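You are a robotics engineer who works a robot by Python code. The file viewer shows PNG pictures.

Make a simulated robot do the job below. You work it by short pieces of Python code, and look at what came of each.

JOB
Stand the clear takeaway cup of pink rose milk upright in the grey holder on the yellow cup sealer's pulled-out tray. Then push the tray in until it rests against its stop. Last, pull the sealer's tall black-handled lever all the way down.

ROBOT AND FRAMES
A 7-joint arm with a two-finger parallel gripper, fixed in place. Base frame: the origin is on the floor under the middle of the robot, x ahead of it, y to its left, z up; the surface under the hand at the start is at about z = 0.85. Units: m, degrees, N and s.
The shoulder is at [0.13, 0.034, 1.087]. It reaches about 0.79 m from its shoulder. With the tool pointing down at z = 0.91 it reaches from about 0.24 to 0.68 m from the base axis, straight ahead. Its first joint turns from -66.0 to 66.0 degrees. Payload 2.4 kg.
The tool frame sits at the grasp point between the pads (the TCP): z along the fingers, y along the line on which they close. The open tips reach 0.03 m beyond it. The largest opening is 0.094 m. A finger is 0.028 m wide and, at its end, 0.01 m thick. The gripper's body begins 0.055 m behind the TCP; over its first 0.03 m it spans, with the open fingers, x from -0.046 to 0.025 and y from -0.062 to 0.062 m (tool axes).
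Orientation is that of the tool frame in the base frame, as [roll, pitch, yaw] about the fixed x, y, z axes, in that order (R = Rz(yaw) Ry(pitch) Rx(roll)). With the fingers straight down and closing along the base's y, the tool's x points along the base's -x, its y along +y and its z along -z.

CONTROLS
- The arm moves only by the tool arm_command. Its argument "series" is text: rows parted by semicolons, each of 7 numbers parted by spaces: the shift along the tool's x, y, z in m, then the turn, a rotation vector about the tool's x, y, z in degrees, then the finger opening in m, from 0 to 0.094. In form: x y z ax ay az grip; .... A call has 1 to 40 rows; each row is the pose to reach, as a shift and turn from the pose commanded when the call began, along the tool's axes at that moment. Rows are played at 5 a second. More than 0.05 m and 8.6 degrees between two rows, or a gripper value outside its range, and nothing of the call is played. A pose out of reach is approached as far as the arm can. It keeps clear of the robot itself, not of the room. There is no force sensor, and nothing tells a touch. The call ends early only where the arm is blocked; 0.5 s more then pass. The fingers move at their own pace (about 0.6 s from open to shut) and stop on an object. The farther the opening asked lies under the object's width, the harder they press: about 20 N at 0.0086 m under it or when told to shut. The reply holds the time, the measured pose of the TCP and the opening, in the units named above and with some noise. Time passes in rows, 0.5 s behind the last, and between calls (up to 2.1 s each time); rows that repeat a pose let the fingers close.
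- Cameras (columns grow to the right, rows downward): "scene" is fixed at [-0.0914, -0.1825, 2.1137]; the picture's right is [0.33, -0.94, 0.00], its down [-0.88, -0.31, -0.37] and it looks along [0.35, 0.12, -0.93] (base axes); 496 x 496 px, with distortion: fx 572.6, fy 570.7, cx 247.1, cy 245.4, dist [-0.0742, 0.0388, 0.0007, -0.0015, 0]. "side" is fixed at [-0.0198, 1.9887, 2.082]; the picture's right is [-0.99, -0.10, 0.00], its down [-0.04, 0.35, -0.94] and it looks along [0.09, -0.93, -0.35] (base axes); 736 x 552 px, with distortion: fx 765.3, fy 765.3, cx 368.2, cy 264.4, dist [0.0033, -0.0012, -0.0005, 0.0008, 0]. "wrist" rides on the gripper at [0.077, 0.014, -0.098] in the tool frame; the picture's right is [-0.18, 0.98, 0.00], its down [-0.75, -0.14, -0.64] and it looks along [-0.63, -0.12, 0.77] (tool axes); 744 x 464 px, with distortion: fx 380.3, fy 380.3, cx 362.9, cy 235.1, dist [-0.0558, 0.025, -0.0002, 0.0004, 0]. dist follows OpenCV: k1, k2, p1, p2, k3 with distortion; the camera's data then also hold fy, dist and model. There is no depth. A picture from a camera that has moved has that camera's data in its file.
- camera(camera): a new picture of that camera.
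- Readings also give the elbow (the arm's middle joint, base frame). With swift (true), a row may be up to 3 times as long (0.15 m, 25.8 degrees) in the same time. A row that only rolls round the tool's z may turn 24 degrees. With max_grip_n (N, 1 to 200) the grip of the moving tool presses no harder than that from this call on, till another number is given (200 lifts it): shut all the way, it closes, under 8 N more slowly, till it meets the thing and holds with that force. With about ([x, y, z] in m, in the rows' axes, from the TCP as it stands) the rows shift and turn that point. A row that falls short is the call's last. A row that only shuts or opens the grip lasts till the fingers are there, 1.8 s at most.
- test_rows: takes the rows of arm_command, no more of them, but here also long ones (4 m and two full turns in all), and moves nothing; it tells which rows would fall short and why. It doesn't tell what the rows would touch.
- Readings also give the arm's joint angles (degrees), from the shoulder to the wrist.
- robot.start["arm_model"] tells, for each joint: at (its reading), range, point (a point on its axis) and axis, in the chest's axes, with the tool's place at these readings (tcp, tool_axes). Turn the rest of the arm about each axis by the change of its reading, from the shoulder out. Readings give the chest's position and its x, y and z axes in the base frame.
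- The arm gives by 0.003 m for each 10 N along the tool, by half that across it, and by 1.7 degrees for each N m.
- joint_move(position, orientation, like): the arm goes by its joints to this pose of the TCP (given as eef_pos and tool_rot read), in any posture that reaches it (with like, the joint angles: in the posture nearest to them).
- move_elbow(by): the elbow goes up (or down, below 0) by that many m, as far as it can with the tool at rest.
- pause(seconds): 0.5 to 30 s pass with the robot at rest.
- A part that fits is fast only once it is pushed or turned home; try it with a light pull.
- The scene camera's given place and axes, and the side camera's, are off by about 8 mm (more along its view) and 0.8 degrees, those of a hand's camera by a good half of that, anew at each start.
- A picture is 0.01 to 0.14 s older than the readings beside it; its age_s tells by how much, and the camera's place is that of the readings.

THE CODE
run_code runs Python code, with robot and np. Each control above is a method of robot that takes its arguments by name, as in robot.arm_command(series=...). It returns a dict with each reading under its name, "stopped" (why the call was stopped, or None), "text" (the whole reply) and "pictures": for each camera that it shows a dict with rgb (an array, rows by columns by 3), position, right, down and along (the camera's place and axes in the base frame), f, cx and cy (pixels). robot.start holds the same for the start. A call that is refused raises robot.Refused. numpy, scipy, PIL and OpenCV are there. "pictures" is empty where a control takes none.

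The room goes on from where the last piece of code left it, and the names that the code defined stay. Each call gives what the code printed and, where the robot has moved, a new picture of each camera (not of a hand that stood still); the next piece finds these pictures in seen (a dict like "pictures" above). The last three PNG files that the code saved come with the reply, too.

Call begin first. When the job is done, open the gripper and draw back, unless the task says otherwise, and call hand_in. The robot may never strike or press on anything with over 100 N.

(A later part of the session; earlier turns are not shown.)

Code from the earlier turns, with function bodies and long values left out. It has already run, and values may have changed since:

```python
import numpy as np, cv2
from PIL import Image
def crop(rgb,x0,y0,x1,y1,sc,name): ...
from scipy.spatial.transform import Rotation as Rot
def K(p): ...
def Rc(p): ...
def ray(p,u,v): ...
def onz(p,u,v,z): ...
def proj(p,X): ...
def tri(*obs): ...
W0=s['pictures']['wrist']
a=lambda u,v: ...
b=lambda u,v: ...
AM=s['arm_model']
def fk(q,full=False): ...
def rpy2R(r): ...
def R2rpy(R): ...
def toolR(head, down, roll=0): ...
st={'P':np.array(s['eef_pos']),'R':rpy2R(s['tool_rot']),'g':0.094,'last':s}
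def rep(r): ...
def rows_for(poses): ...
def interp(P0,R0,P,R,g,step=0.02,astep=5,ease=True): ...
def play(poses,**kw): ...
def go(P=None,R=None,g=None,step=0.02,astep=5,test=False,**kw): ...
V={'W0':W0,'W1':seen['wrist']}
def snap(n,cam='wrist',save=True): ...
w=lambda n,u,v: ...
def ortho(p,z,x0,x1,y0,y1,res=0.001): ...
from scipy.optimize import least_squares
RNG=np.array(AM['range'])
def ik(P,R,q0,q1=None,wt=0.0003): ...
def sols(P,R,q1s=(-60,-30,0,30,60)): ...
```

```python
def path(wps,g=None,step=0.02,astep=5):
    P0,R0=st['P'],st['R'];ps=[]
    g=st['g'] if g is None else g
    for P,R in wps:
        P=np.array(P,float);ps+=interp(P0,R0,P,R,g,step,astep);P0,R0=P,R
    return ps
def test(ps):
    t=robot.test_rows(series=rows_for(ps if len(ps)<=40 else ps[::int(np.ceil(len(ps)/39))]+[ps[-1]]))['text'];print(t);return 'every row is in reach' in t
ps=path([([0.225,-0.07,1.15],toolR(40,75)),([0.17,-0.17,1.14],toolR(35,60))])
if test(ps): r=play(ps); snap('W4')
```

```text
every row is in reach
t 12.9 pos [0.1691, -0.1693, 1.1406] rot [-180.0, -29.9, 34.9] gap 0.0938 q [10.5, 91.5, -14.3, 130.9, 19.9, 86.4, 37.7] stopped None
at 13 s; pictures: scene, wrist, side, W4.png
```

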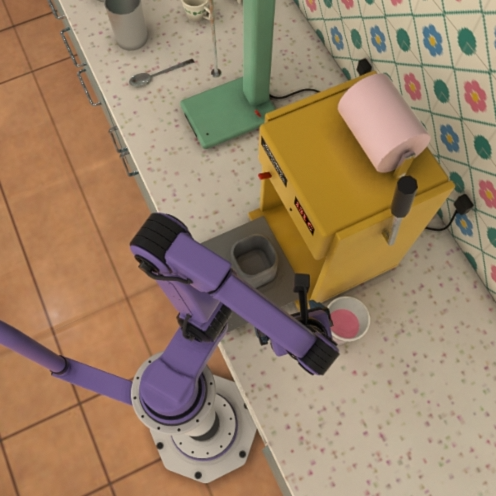

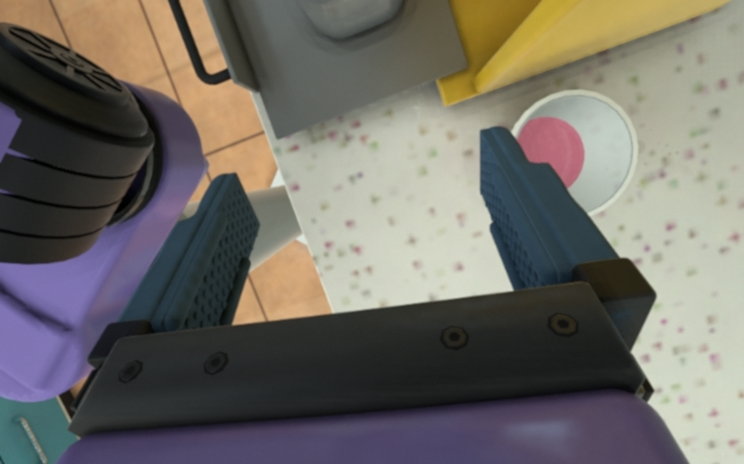

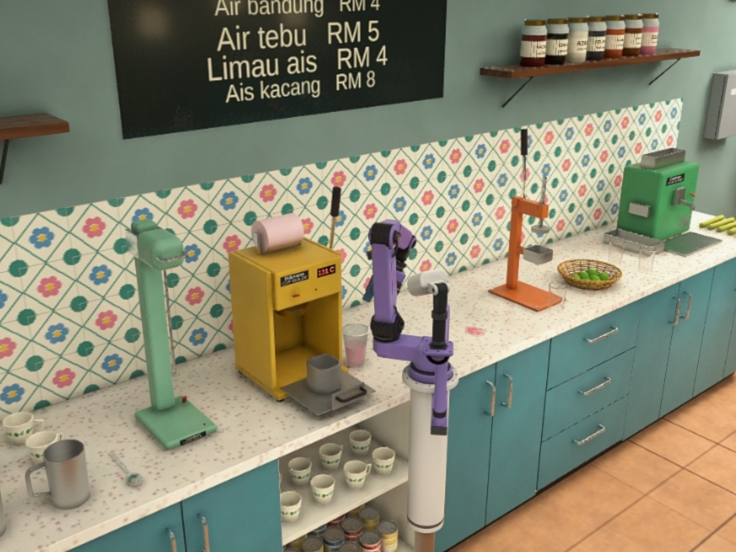

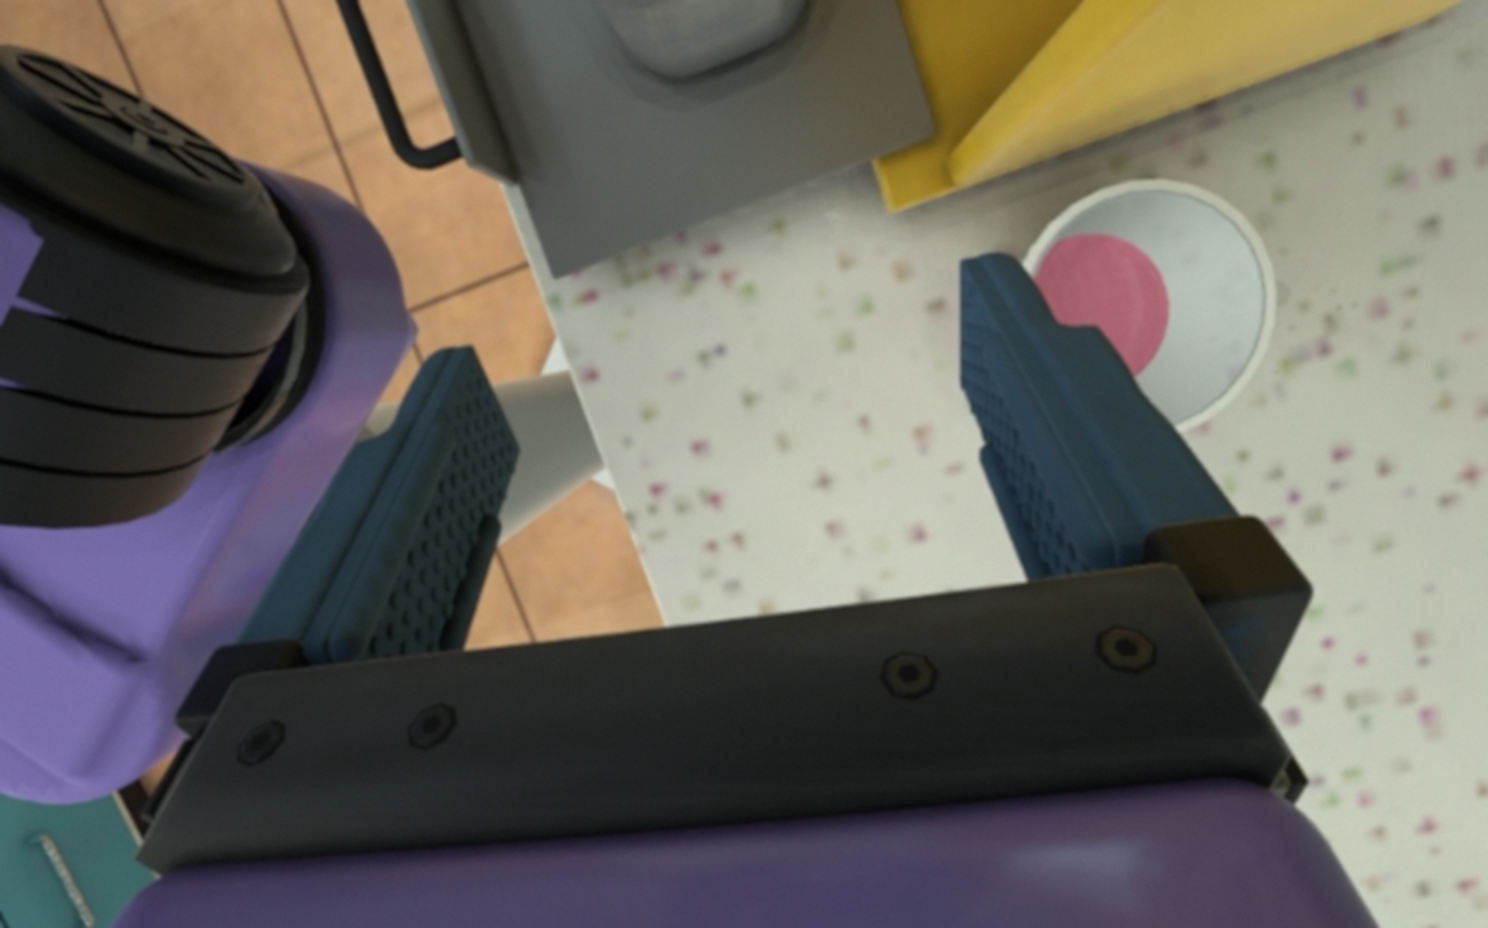

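```python
ps=path([([0.16,-0.31,1.10],toolR(30,45))])
if test(ps): r=play(ps); snap('W5')
ps=path([([0.14,-0.345,1.01],toolR(30,15))])
if test(ps): r=play(ps); snap('W6')
```

```text
every row is in reach
t 15.3 pos [0.1599, -0.309, 1.1003] rot [-180.0, -45.0, 29.9] gap 0.0938 q [19.3, 85.5, 18.8, 109.8, 30.3, 87.0, 33.9] stopped None
every row is in reach
t 17.3 pos [0.1388, -0.3437, 1.0098] rot [-179.7, -75.1, 29.9] gap 0.0938 q [31.5, 79.3, 50.8, 100.2, 37.9, 97.9, 18.0] stopped None
at 17 s; pictures: scene, wrist, side, W5.png, W6.png
```

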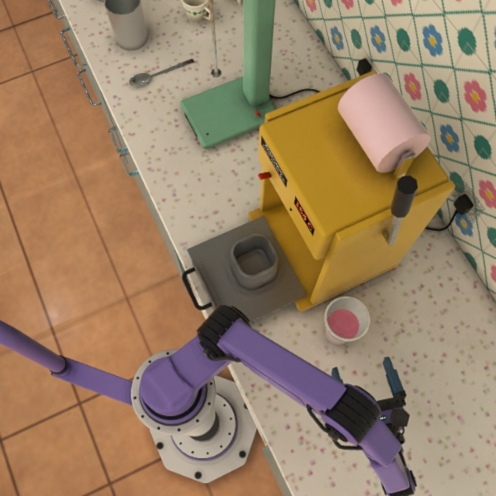

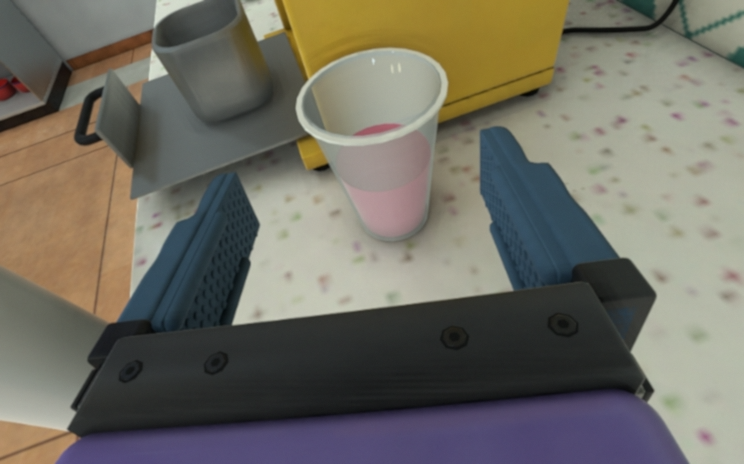

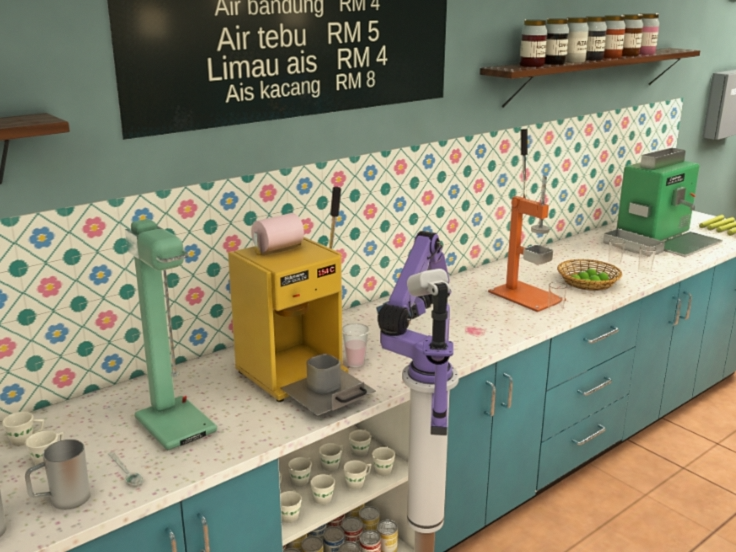

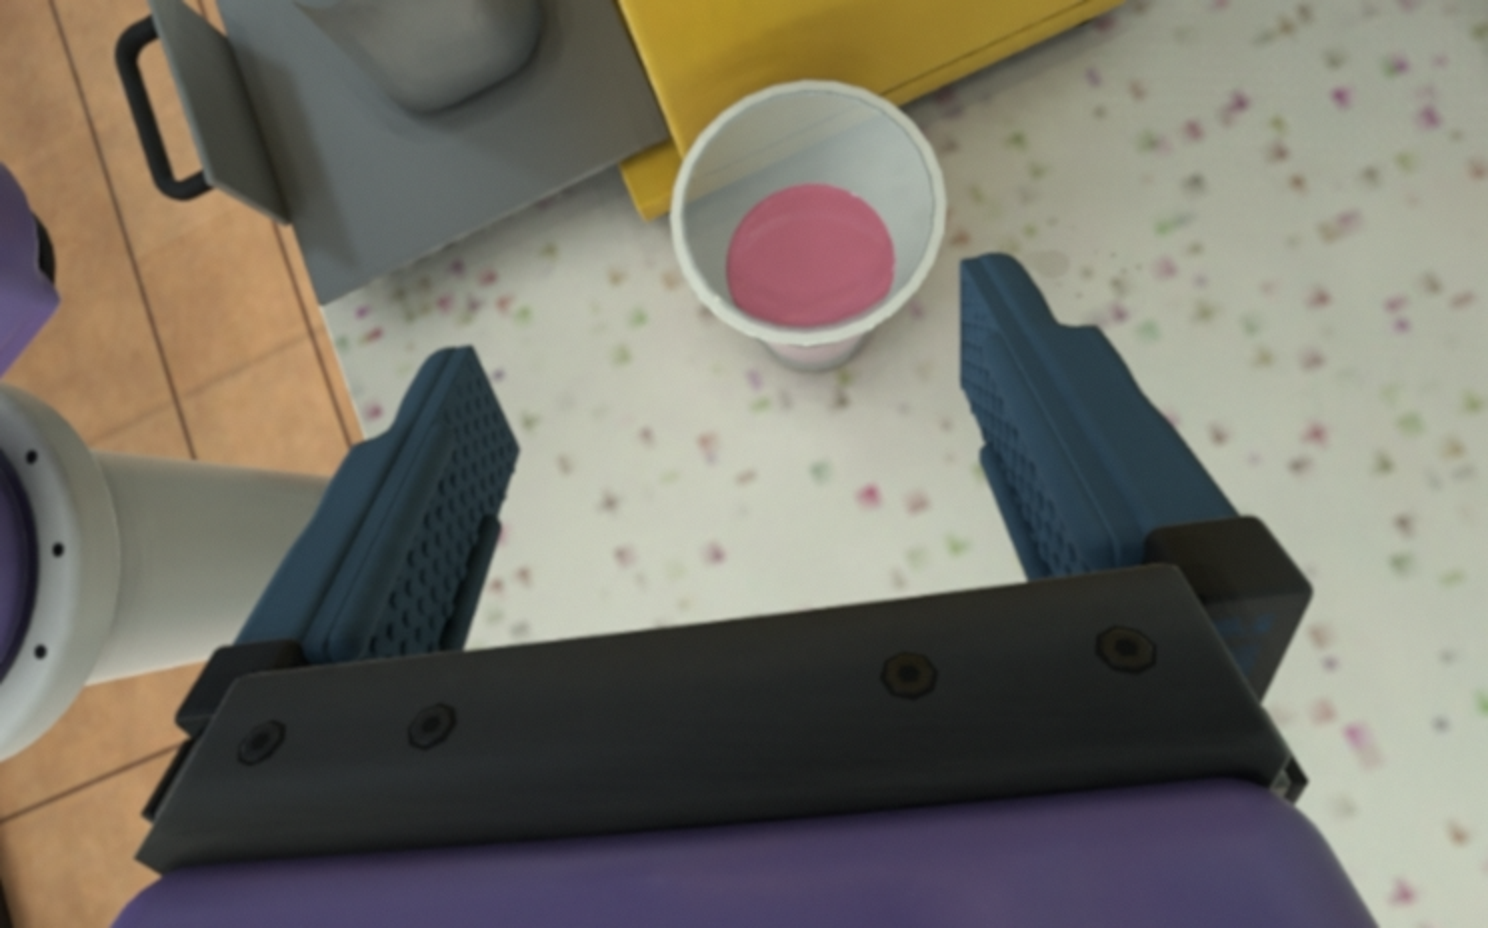

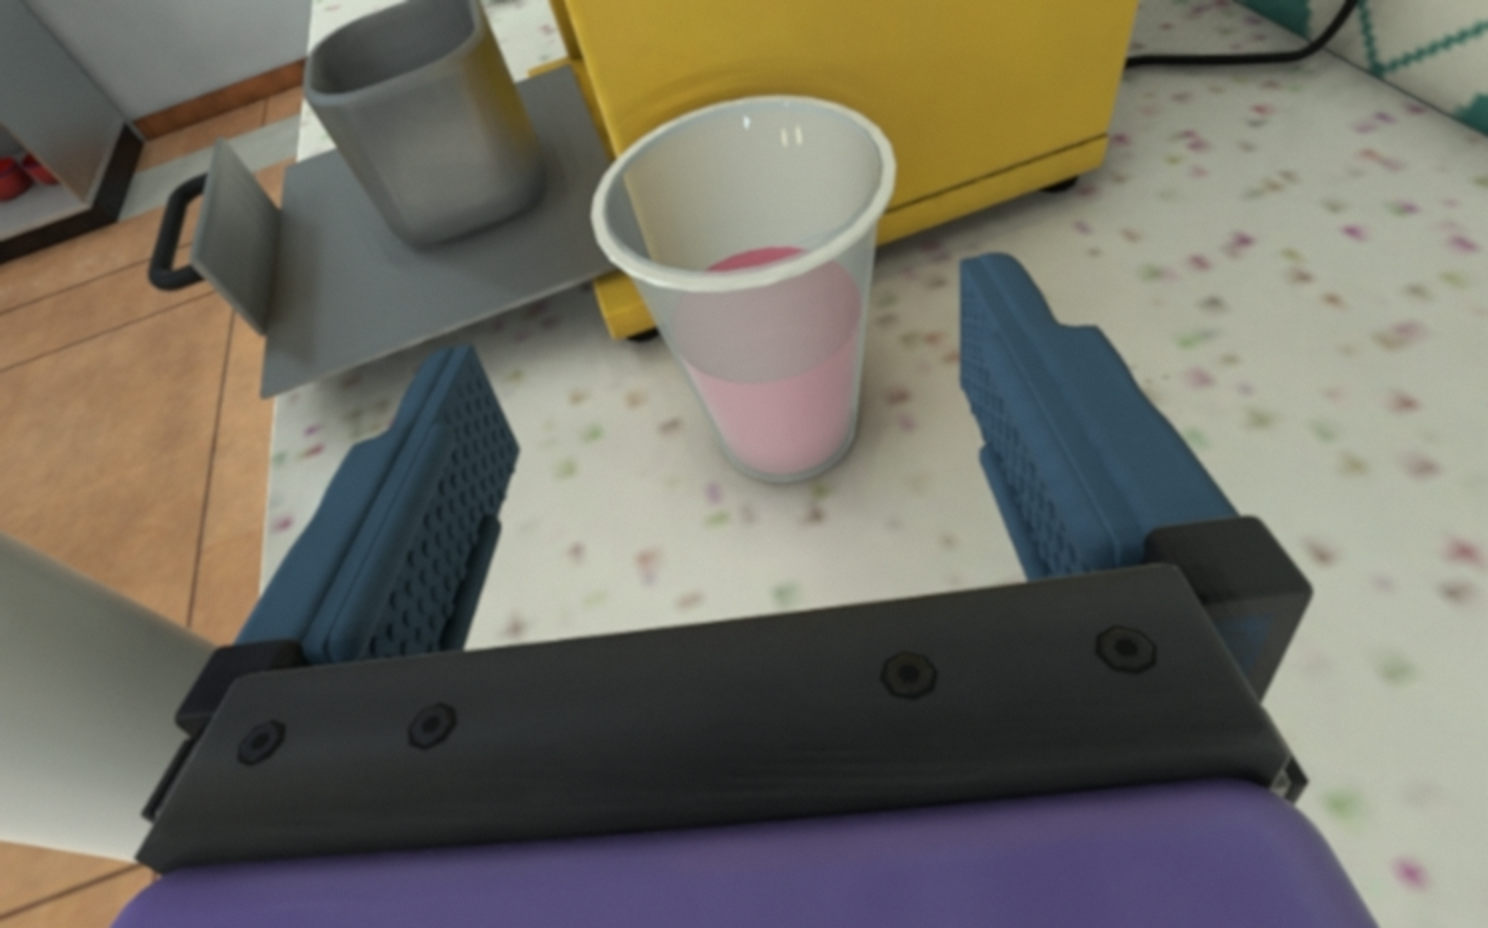

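```python
from scipy import ndimage as ndi
from scipy.spatial import cKDTree
def specks(p,scale=1.0):
    im=p['rgb'].astype(np.float32)
    lab=cv2.cvtColor(p['rgb'],cv2.COLOR_RGB2LAB).astype(np.float32)
    med=cv2.medianBlur(p['rgb'],21);ml=cv2.cvtColor(med,cv2.COLOR_RGB2LAB).astype(np.float32)
    ok=(ml[...,0]>150)&(np.abs(ml[...,1]-128)<9)&(np.abs(ml[...,2]-135)<12)
    ok=ndi.binary_erosion(ok,iterations=8)
    d=np.linalg.norm(cv2.GaussianBlur(lab-ml,(0,0),1.5*scale),axis=2)
    mx=(d==ndi.maximum_filter(d,9))&(d>11)&ok
    out=[]
    for y,x in zip(*np.nonzero(mx)):
        if min(x,y)<6 or y>d.shape[0]-7 or x>d.shape[1]-7: continue
        pa=d[y-4:y+5,x-4:x+5];wv=np.clip(pa-0.6*d[y,x],0,None);yy,xx=np.mgrid[-4:5,-4:5]
        out.append((x+(wv*xx).sum()/wv.sum(),y+(wv*yy).sum()/wv.sum()))
    return np.array(out)
V['W0']=W0
names=['W0','W1','W2','W3','W4','W5','W6']
SP={n:specks(V[n]) for n in names}
def adj(p,x):
    q=dict(p);R=Rc(p);U,_,Vt=np.linalg.svd(R);R=U@Vt
    q['position']=np.array(p['position'])+R.T@x[:3];R2=Rot.from_rotvec(x[3:6]).as_matrix()@R
    q['right'],q['down'],q['along']=R2;return q
def onzs(p,uv,z):
    x=cv2.undistortPoints(np.array(uv,float).reshape(-1,1,2),K(p),np.array(p['dist'],float))[:,0]
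    d=np.c_[x,np.ones(len(x))]@Rc(p);o=np.array(p['position']);return o+d*((z-o[2])/d[:,2])[:,None]
def cam(n,x):
    i=names.index(n);return adj(adj(V[n],x[:6]),x[7+6*i:13+6*i])
x=np.zeros(7+6*len(names));x[6]=0.85
for thr in (0.008,0.005,0.003,0.002):
    G={n:onzs(cam(n,x),SP[n],x[6]) for n in names};M=[]
    for i,n in enumerate(names):
        for m in names[i+1:]:
            d,j=cKDTree(G[m]).query(G[n]);k=np.nonzero(d<thr)[0]
            if len(k)>3:M.append((n,m,k,j[k]))
    def f(x):
        G={n:onzs(cam(n,x),SP[n],x[6]) for n in names}
        e=[((G[n][k]-G[m][j])[:,:2]/0.0007).ravel() for n,m,k,j in M]
        return np.concatenate(e)
    def ff(x):
        e=f(x);e=np.sign(e)*np.sqrt(2*np.log1p(e*e/2))
        return np.r_[e,x[:3]/0.004,x[3:6]/np.radians(0.45),(x[6]-0.85)/0.005,(x[7:].reshape(-1,6)/np.r_[[0.0005]*3,[np.radians(0.1)]*3]).ravel()]
    x=least_squares(ff,x,x_scale=0.001).x
    print(thr,[(n,m,len(k)) for n,m,k,j in M],np.median(np.abs(f(x)))*0.7,x[:3],np.degrees(x[3:6]),x[6])
print(x[7:].reshape(-1,6)*np.r_[[1000]*3,[57.3]*3])
XW=x.copy()
```

```text
0.008 [('W0', 'W1', 39), ('W0', 'W2', 37), ('W1', 'W2', 117), ('W1', 'W3', 43), ('W1', 'W4', 41), ('W1', 'W5', 27), ('W1', 'W6', 14), ('W2', 'W3', 44), ('W2', 'W4', 36), ('W2', 'W5', 23), ('W2', 'W6', 11), ('W3', 'W4', 25), ('W3', 'W5', 13), ('W3', 'W6', 7), ('W4', 'W5', 48), ('W4', 'W6', 30), ('W5', 'W6', 51)] 0.1414150475181064 [ 0.0021 -0.001  -0.0047] [ 0.0969  0.1006 -0.1263] 0.8502591945270653
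0.005 [('W0', 'W1', 40), ('W0', 'W2', 39), ('W1', 'W2', 117), ('W1', 'W3', 43), ('W1', 'W4', 42), ('W1', 'W5', 27), ('W1', 'W6', 14), ('W2', 'W3', 44), ('W2', 'W4', 36), ('W2', 'W5', 23), ('W2', 'W6', 11), ('W3', 'W4', 25), ('W3', 'W5', 13), ('W3', 'W6', 7), ('W4', 'W5', 47), ('W4', 'W6', 30), ('W5', 'W6', 51)] 0.14378675031756494 [ 0.002  -0.0009 -0.0047] [ 0.0889  0.1025 -0.1353] 0.8502687632543907
0.003 [('W0', 'W1', 40), ('W0', 'W2', 38), ('W1', 'W2', 116), ('W1', 'W3', 41), ('W1', 'W4', 42), ('W1', 'W5', 27), ('W1', 'W6', 14), ('W2', 'W3', 41), ('W2', 'W4', 36), ('W2', 'W5', 23), ('W2', 'W6', 11), ('W3', 'W4', 25), ('W3', 'W5', 13), ('W3', 'W6', 7), ('W4', 'W5', 47), ('W4', 'W6', 30), ('W5', 'W6', 51)] 0.1432052700243991 [ 0.002  -0.0009 -0.0046] [ 0.0868  0.1016 -0.1342] 0.8502500429214808
0.002 [('W0', 'W1', 39), ('W0', 'W2', 38), ('W1', 'W2', 116), ('W1', 'W3', 41), ('W1', 'W4', 42), ('W1', 'W5', 27), ('W1', 'W6', 14), ('W2', 'W3', 41), ('W2', 'W4', 36), ('W2', 'W5', 22), ('W2', 'W6', 11), ('W3', 'W4', 25), ('W3', 'W5', 13), ('W3', 'W6', 7), ('W4', 'W5', 46), ('W4', 'W6', 30), ('W5', 'W6', 51)] 0.14063425086526318 [ 0.002  -0.0009 -0.0047] [ 0.0897  0.1059 -0.1373] 0.8502851472027599
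[[-0.3344 -0.1259 -0.2863 -0.0797  0.1014  0.0767]
 [ 0.5663 -0.1971  0.1714  0.0406 -0.1069  0.0199]
 [-0.0468 -0.046   0.4074  0.0507 -0.0512 -0.0044]
 [ 0.1595 -0.079  -0.5326 -0.0027 -0.0978  0.0254]
 [-0.0477  0.4923 -0.2316  0.0778 -0.0332 -0.0924]
 [ 0.0273  0.2905  0.6523 -0.0134  0.075   0.0159]
 [-0.2929 -0.3495 -0.2536 -0.0689  0.1177 -0.0479]]
at 17 s; pictures: none, as the robot has not moved
```

```python
C={n:cam(n,XW) for n in names}
w=lambda n,u,v:(C[n],(u+.5)/2-.5,(v+.5)/2-.5)
rim={'W4':[(1150,179),(1277,295),(1030,247),(1240,212),(1243,385),(1185,430),(1080,199)],
 'W5':[(810,80),(671,215),(946,205),(810,346),(709,122),(905,115),(716,312),(905,306)],
 'W6':[(790,95),(591,215),(896,165),(715,291),(660,127),(850,244),(620,265),(860,111)]}
def f(x):
    e=[]
    for n,pts in rim.items():
        P=np.array([onz(*w(n,*p),x[2]) for p in pts]);e+=list(np.hypot(P[:,0]-x[0],P[:,1]-x[1])-x[3])
    return e
o=least_squares(f,[0.25,-0.28,0.98,0.045]);print('rim',o.x,np.round(o.fun*1000,1));CUP=o.x
P=np.array([onz(*w('W6',*p),0.851) for p in [(785,485),(740,470),(835,467),(855,435),(720,440)]]);print(np.hypot(P[:,0]-CUP[0],P[:,1]-CUP[1]))
F={}
for n,ob in {'trayFR':[('W1',321,78),('W3',694,286),('W4',555,278),('W5',324,305),('W6',262,396)],'trayBR':[('W2',588,369),('W3',1054,226),('W4',934,133),('W5',669,138)],'trayBL':[('W1',797,339),('W2',959,308),('W6',568,66)],
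 'baseFR':[('W2',538,322),('W4',890,210),('W5',645,218)],'plateRbot':[('W4',519,181),('W5',290,222),('W6',264,334)],'plateRtop':[('W4',470,166),('W5',207,182),('W6',191,262)],'plateLtop':[('W6',218,140),('W1',632,8)],'backR':[('W2',658,594),('W3',1459,178),('W1',561,598)],'backL':[('W2',974,556),('W1',842,561)],'handleR':[('W3',600,210),('W4',420,160),('W5',175,190),('W6',162,278)],'handleL':[('W5',128,42),('W6',180,195),('W3',540,15)]}.items():
    F[n],e=tri(*[w(*o) for o in ob]);print(n,F[n],e)
ims=[ortho(C[n],0.977,0.24,0.40,-0.14,0.02,0.0004) for n in('W1','W2','W3','W6')]
Image.fromarray(np.vstack([np.hstack(ims[:2]),np.hstack(ims[2:])])).save('a.png')
```

```text
rim [ 0.2554 -0.2833  0.9743  0.0478] [-0.6  0.   0.2 -0.4 -0.9 -0.5 -0.2 -0.1 -0.4 -0.4  0.4  0.6 -0.5 -0.8  0.6  0.7  0.  -0.2  1.2  0.1  0.3 -0.2  1.1]
[0.032  0.0304 0.0318 0.0305 0.0302]
trayFR [ 0.1653 -0.0506  0.8839] [0.0005, 0.0006, 0.0003, 0.0011, 0.0008]
trayBR [ 0.3043 -0.1904  0.8847] [0.0005, 0.0013, 0.0012, 0.0014]
trayBL [ 0.4585 -0.0363  0.8853] [0.0005, 0.0011, 0.0016]
baseFR [ 0.2671 -0.1882  0.8681] [0.0004, 0.0008, 0.0006]
plateRbot [ 0.1992 -0.014   0.8839] [0.0015, 0.0001, 0.0015]
plateRtop [ 0.1965 -0.0118  0.9337] [0.0005, 0.001, 0.0006]
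plateLtop [0.2819 0.0732 0.9327] [0.0014, 0.0014]
backR [ 0.4466 -0.3495  0.8796] [0.0012, 0.0017, 0.0008]
backL [ 0.6013 -0.1673  0.8988] [0.0005, 0.0005]
handleR [0.1895 0.0173 0.922 ] [0.0007, 0.0011, 0.0003, 0.0007]
handleL [0.2483 0.0793 0.9206] [0.0021, 0.0031, 0.0012]
at 17 s; pictures: a.png
```

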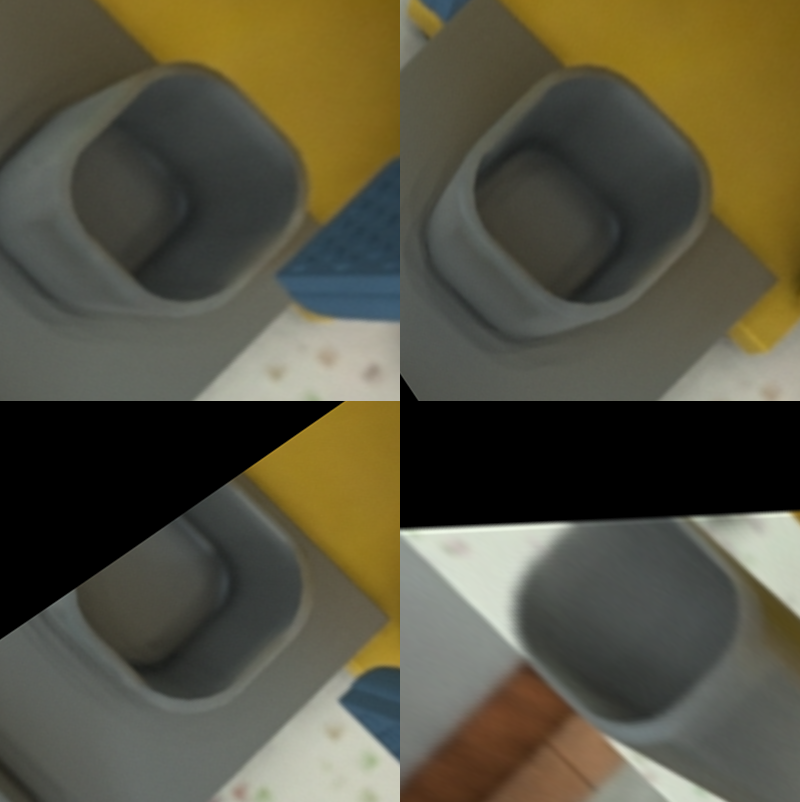

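```python
H=np.array([0.3256,-0.0577]);U=np.array([0.705,-0.709,0]);U/=np.linalg.norm(U);Vv=np.array([-U[1],U[0],0])
def sf(P): d=np.array(P)-np.r_[H,0];return np.array([d@U,d@Vv,d[2]])
def fs(u,v,z): return np.r_[H,0]+u*U+v*Vv+np.array([0,0,z])
for n in F: print(n,sf(F[n]))
RG=toolR(30,2);dg=np.array([np.cos(np.radians(30)),np.sin(np.radians(30)),0])
cupc=np.r_[CUP[:2],0]
ps=path([(cupc-0.085*dg+[0,0,0.94],RG)],step=0.015)
if test(ps): r=play(ps); p=snap('W7',save=False)
def overlay(p,curves,name,sc=2):
    im=cv2.resize(p['rgb'],None,fx=sc,fy=sc,interpolation=cv2.INTER_CUBIC).copy()
    for c in curves:
        for u,v in proj(p,c):
            if abs(u)<5000 and abs(v)<5000: cv2.circle(im,(int(round((u+.5)*sc-.5)),int(round((v+.5)*sc-.5))),2,(255,0,0),-1)
    Image.fromarray(im).save(name)
def circ(c,r,z,n=36): t=np.linspace(0,2*np.pi,n,endpoint=False);return np.c_[c[0]+r*np.cos(t),c[1]+r*np.sin(t),np.full(n,z)]
def tool2w(pts,p=None):
    r=st['last'] if p is None else p['read'];return np.array(r['eef_pos'])+np.array(pts)@rpy2R(r['tool_rot']).T
fing=[[xx,yy,zz] for xx in(-.014,.014) for yy in (-.047,.047) for zz in np.linspace(-.03,.03,7)]
overlay(adj(p,XW[:6]),[circ(CUP,0.0475,0.9745),circ(CUP,0.031,0.851),tool2w(fing)],'a.png')
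```

```text
trayFR [-0.1181 -0.1087  0.8839]
trayBR [ 0.0791 -0.1087  0.8847]
trayBL [0.0785 0.1093 0.8853]
baseFR [ 0.0513 -0.1335  0.8681]
plateRbot [-0.1201 -0.0588  0.8839]
plateRtop [-0.1235 -0.0592  0.9337]
plateLtop [-0.1237  0.0613  0.9327]
backR [ 0.2922 -0.1199  0.8796]
backL [0.2721 0.1182 0.8988]
handleR [-0.1491 -0.0437  0.922 ]
handleL [-0.1517  0.0418  0.9206]
every row is in reach
t 19.2 pos [0.1808, -0.3265, 0.9408] rot [174.6, -88.1, 35.5] gap 0.0938 q [31.1, 75.3, 68.6, 97.8, 44.1, 98.0, 9.3] stopped None
at 19 s; pictures: scene, wrist, side, a.png
```

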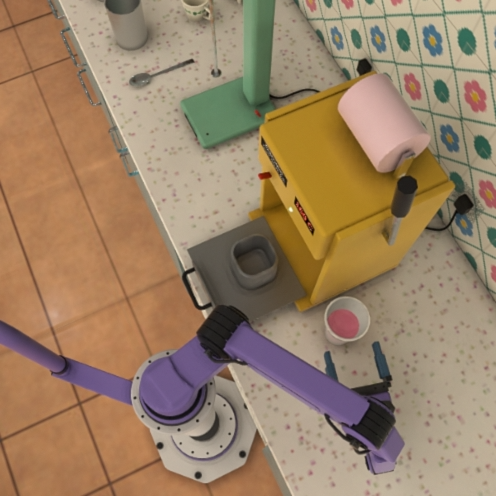

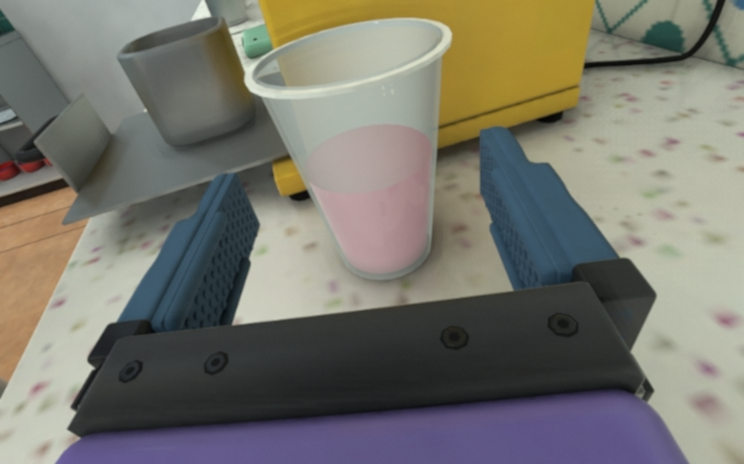

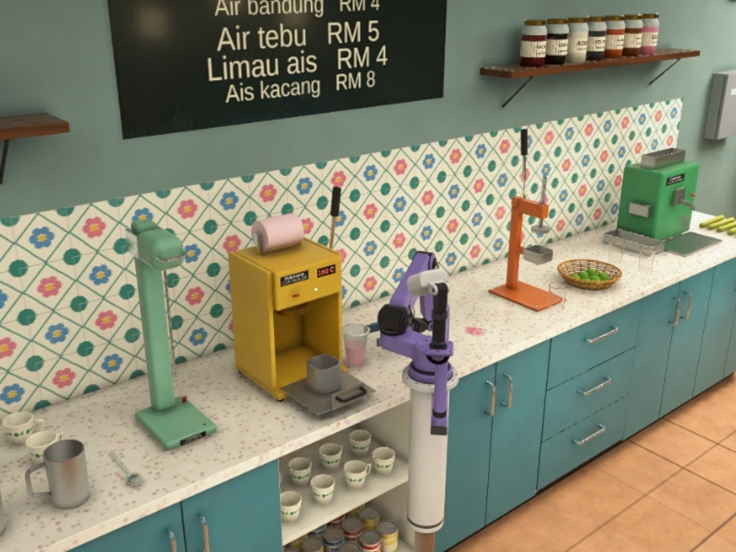

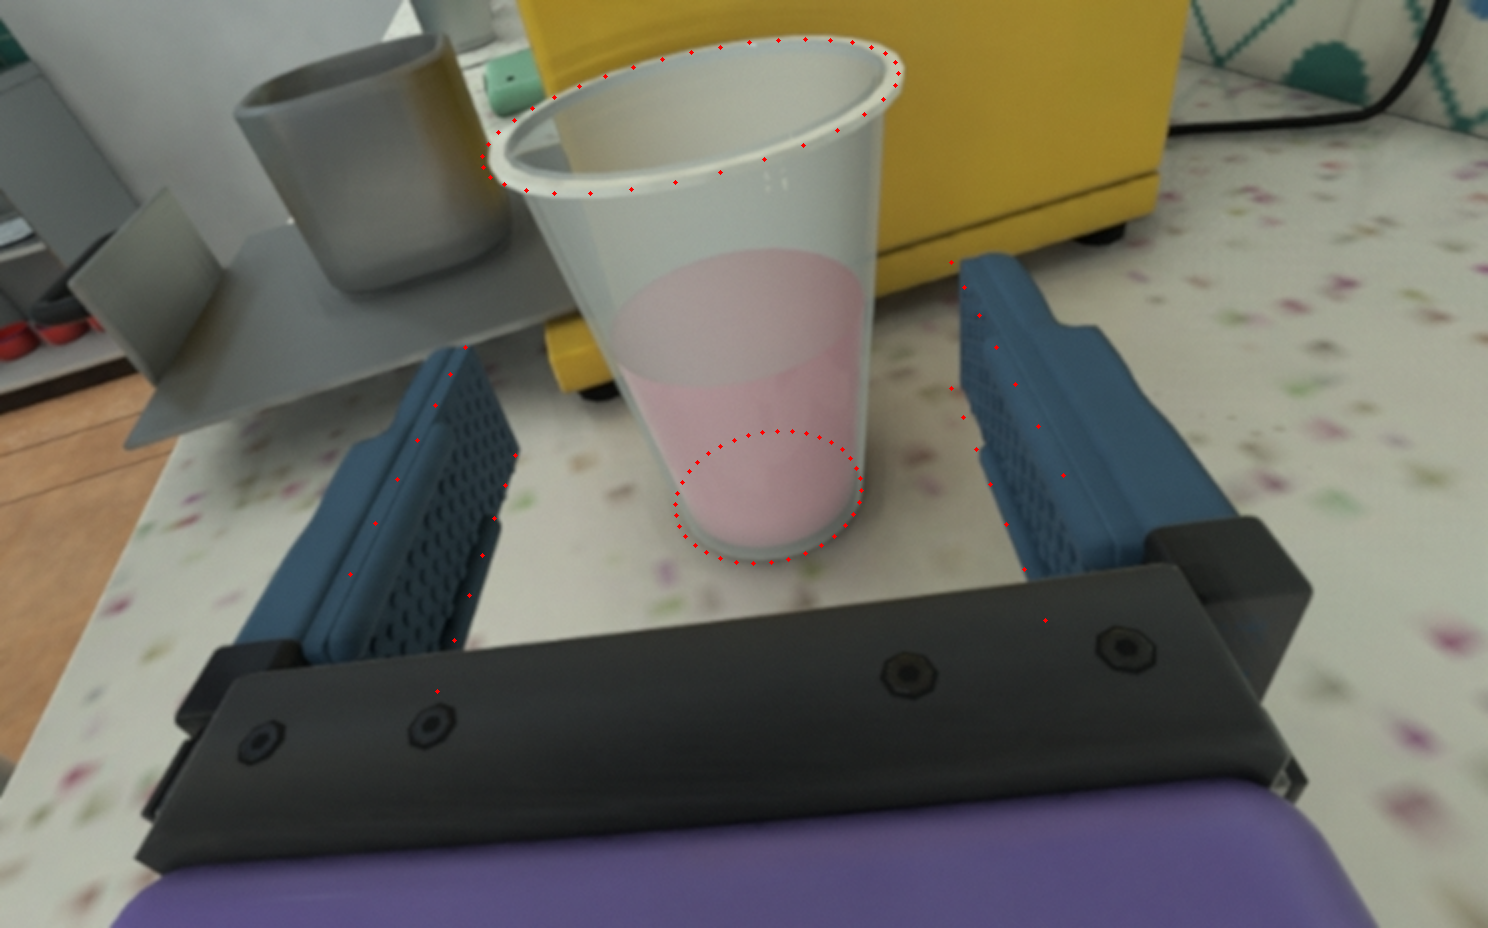

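```python
r=go(cupc-0.007*dg+[0,0,0.936],step=0.008)
p=snap('W8',save=False);overlay(adj(p,XW[:6]),[circ(CUP,0.0475,0.9745),circ(CUP,0.031,0.851)],'a.png')
```

```text
t 22.0 pos [0.2493, -0.2861, 0.9364] rot [174.4, -88.0, 35.7] gap 0.0938 q [23.0, 74.7, 67.4, 106.1, 52.2, 92.0, 4.9] stopped None
at 22 s; pictures: scene, wrist, side, a.png
```

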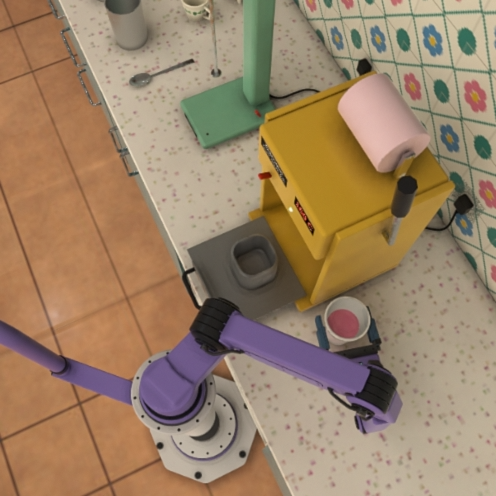

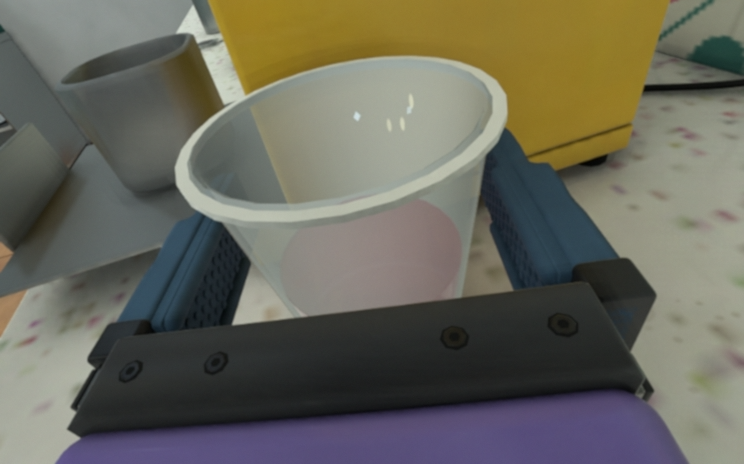

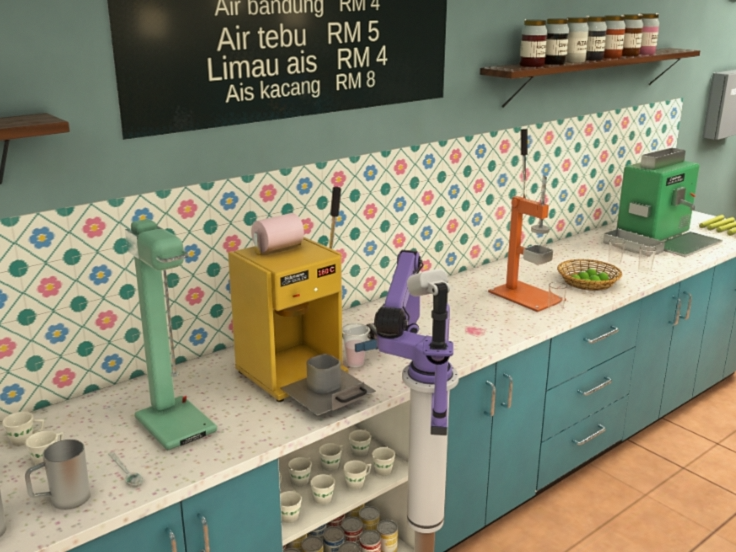

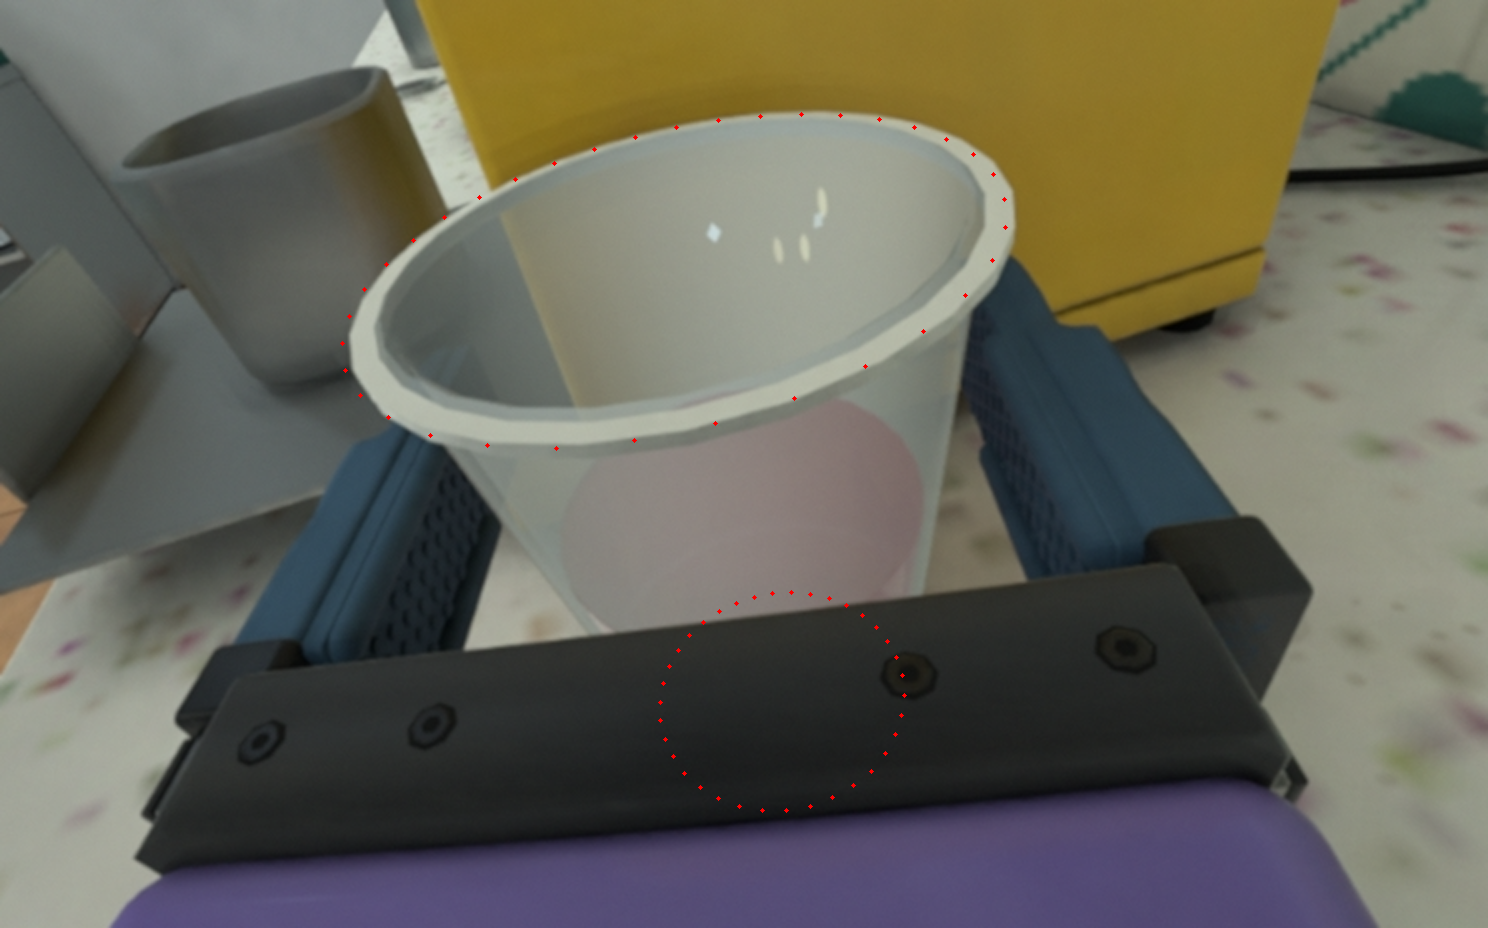

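```python
r=go(cupc-0.007*dg+[0.0003,-0.0005,0.954],step=0.005)
r=play([(st['P'],st['R'],0.0)]*6,max_grip_n=10)
```

```text
t 23.6 pos [0.2495, -0.2866, 0.9546] rot [174.7, -88.1, 35.3] gap 0.0938 q [22.8, 75.0, 64.0, 108.2, 52.2, 92.8, 6.0] stopped None
t 25.6 pos [0.2498, -0.2868, 0.9549] rot [177.0, -88.0, 33.1] gap 0.0859 q [22.8, 75.0, 64.0, 108.2, 52.3, 92.8, 6.1] stopped None
at 26 s; pictures: scene, wrist, side
```

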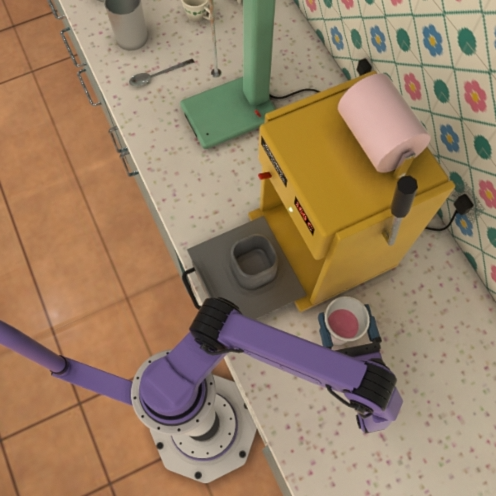

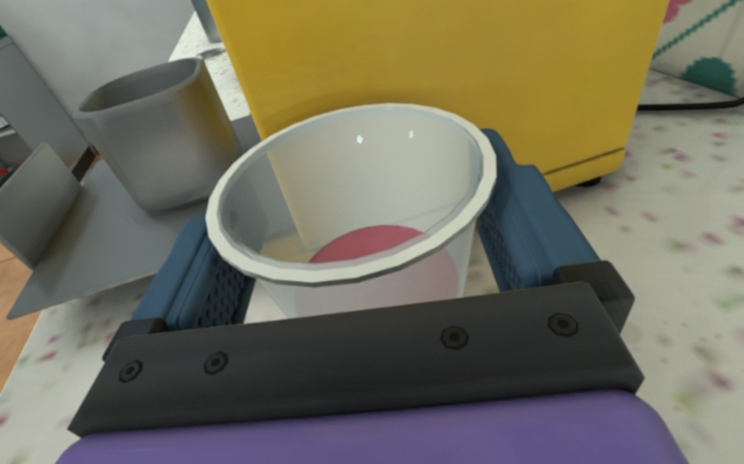

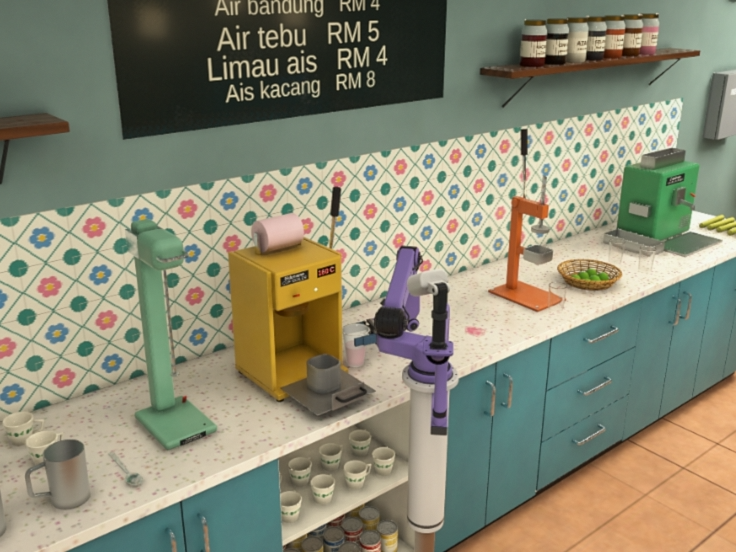

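```python
print('wall corner',sf(onz(*w('W4',952,185),0.882)), 'cup',sf(cupc))
snap('G0',save=False)
r=go(st['P']+[0,0,0.03],step=0.008)
snap('G1',save=False)
def tcp_for(c,head): return np.array(c)-0.007*np.array([np.cos(np.radians(head)),np.sin(np.radians(head)),0])
wps=[(tcp_for(fs(0.07,-0.225,1.09),30),toolR(30,2)),(tcp_for(fs(-0.015,-0.2,1.092),38),toolR(38,2)),(tcp_for(fs(-0.015,-0.08,1.092),38),toolR(38,2)),(tcp_for(fs(0,0,1.092),38),toolR(38,2))]
ps=path(wps+[(tcp_for(fs(0,0,0.992),38),toolR(38,2))]);test(ps)
q=np.array(r['joint angles'])
for P,R,g in ps[::3]:
    q,e=ik(P,R,q);pts=fk(q,True)[2];print(q.round(0),round(e,4),sf(pts[3]),sf(pts[5]))
```

```text
wall corner [ 0.0799 -0.1329  0.882 ] cup [ 0.1104 -0.2088  0.    ]
t 27.1 pos [0.2499, -0.2855, 0.985] rot [176.6, -87.9, 33.4] gap 0.0859 q [20.6, 77.4, 58.4, 110.2, 52.3, 95.0, 8.9] stopped None
every row is in reach
[ 21.  77.  57. 111.  52.  95.   9.] 0.0 [ 0.0075 -0.3428  1.2543] [ 0.0563 -0.4079  0.9967]
[ 21.  80.  48. 116.  49.  99.  12.] 0.0 [-0.0179 -0.3311  1.2945] [ 0.038  -0.415   1.0439]
[ 22.  83.  39. 119.  47. 104.  16.] 0.0 [-0.0442 -0.3132  1.3298] [ 0.0198 -0.4222  1.0911]
[ 22.  85.  37. 121.  43. 104.  15.] 0.0 [-0.0536 -0.3097  1.3368] [ 0.0061 -0.4194  1.0973]
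[ 16.  95.  35. 124.  34. 105.  11.] 0.0 [-0.0757 -0.3001  1.3416] [-0.0281 -0.4076  1.0985]
[ 16.  97.  34. 127.  31. 104.   9.] 0.0 [-0.082  -0.2958  1.3454] [-0.0394 -0.3978  1.0989]
[ 11.  98.  32. 134.  34. 100.   8.] 0.0 [-0.0803 -0.2713  1.3534] [-0.0394 -0.352   1.0989]
[  5.  97.  30. 141.  40.  95.   6.] 0.0 [-0.0769 -0.2432  1.3602] [-0.0394 -0.3006  1.0989]
[ -1.  99.  29. 142.  44.  94.   6.] 0.0 [-0.0779 -0.2258  1.3609] [-0.0384 -0.2781  1.0989]
[ -6.  95.  28. 145.  53.  92.   5.] 0.0 [-0.0702 -0.1973  1.3633] [-0.0304 -0.2354  1.0989]
[-11.  92.  28. 147.  61.  91.   4.] 0.0 [-0.0653 -0.1737  1.3642] [-0.0244 -0.2034  1.0989]
[ -9.  90.  37. 146.  61.  86.  -3.] 0.0 [-0.032  -0.1979  1.3355] [-0.0244 -0.2034  1.0656]
[-11.  92.  51. 142.  62.  82. -11.] 0.0 [ 0.0009 -0.2217  1.2839] [-0.0244 -0.2034  1.0156]
at 27 s; pictures: scene, wrist, side
```

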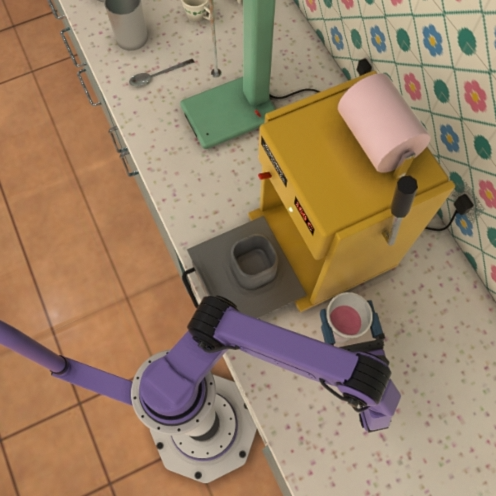

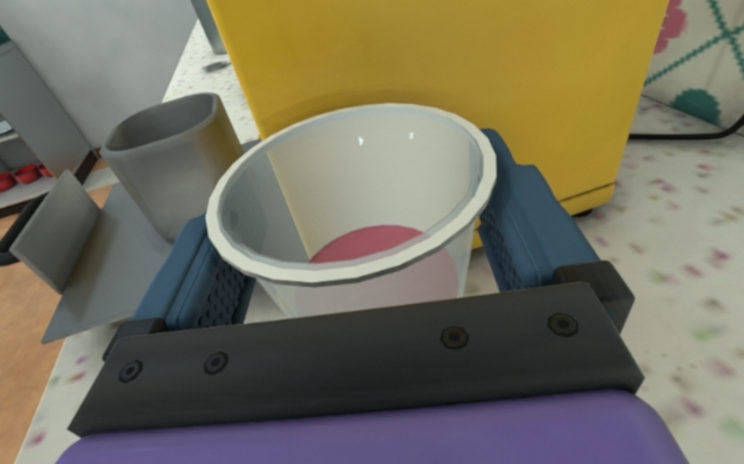

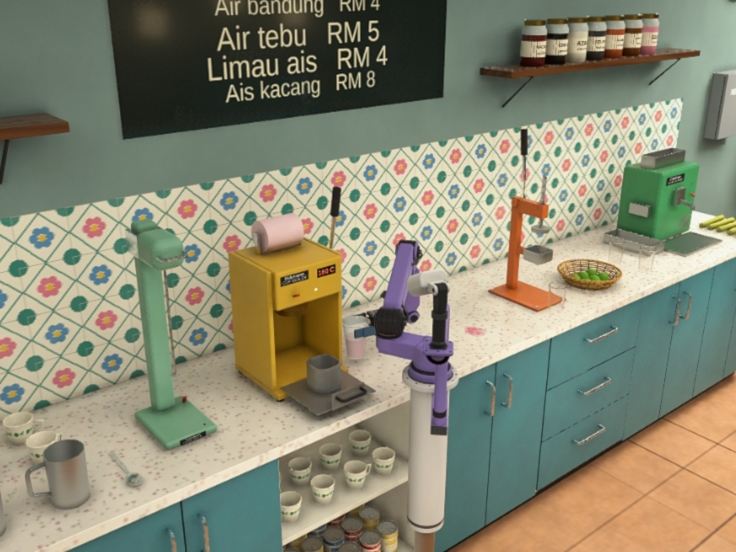

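```python
r=play(path(wps[:3],step=0.012,astep=3))
```

```text
t 34.4 pos [0.2529, -0.1062, 1.0936] rot [178.9, -88.0, 39.1] gap 0.0859 q [-0.8, 100.0, 29.0, 141.9, 43.1, 94.6, 6.2] stopped None
at 34 s; pictures: scene, wrist, side
```

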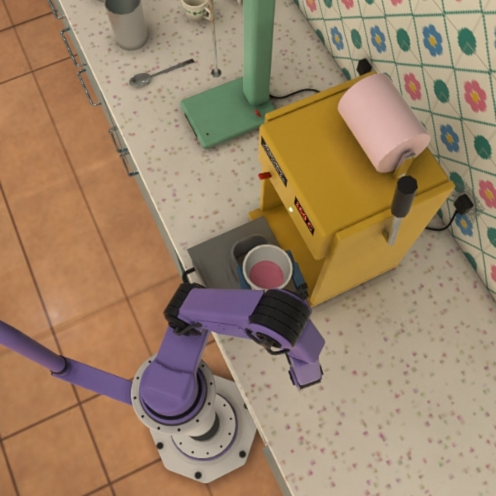

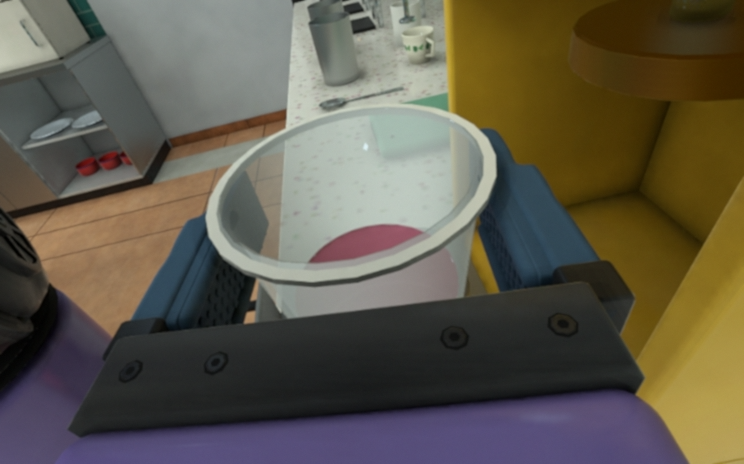

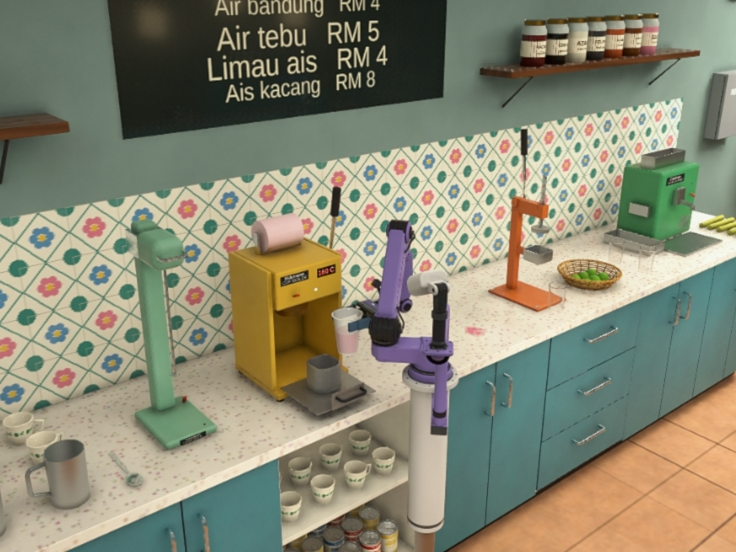

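```python
r=play(path(wps[3:],step=0.01,astep=3))
def rsq(u0,v0,hw,rad,z):
    pts=[]
    for k,(su,sv) in enumerate([(1,1),(-1,1),(-1,-1),(1,-1)]):
        for t in np.linspace(0,90,6):
            a_=np.radians(90*k+t);pts.append(fs(u0+su*(hw-rad)+rad*np.cos(a_),v0+sv*(hw-rad)+rad*np.sin(a_),z))
    return np.array(pts)
tiles=[]
for n in ['W1','W2','W3','W6','W7','G1']:
    p=C[n] if n in C else adj(V[n],XW[:6])
    overlay(p,[rsq(0,0,0.0455,0.03,0.972)],'t.png',3);im=np.array(Image.open('t.png'))
    c=proj(p,fs(0,0,0.972))[0]*3;im=np.pad(im,((250,250),(250,250),(0,0)));x0,y0=int(c[0]),int(c[1])
    tiles.append(im[y0:y0+500,x0:x0+500])
Image.fromarray(np.vstack([np.hstack(tiles[:3]),np.hstack(tiles[3:])])).save('a.png')
p=snap('D1','side',save=False);crop(p['rgb'],270,280,400,430,7,'b.png')
import os;os.remove('t.png')
```

```text
t 37.0 pos [0.3191, -0.0601, 1.0938] rot [178.7, -87.9, 39.3] gap 0.0859 q [-27.1, 106.7, 30.3, 138.7, 62.6, 93.0, 9.7] stopped None
at 37 s; pictures: scene, wrist, side, a.png, b.png
```

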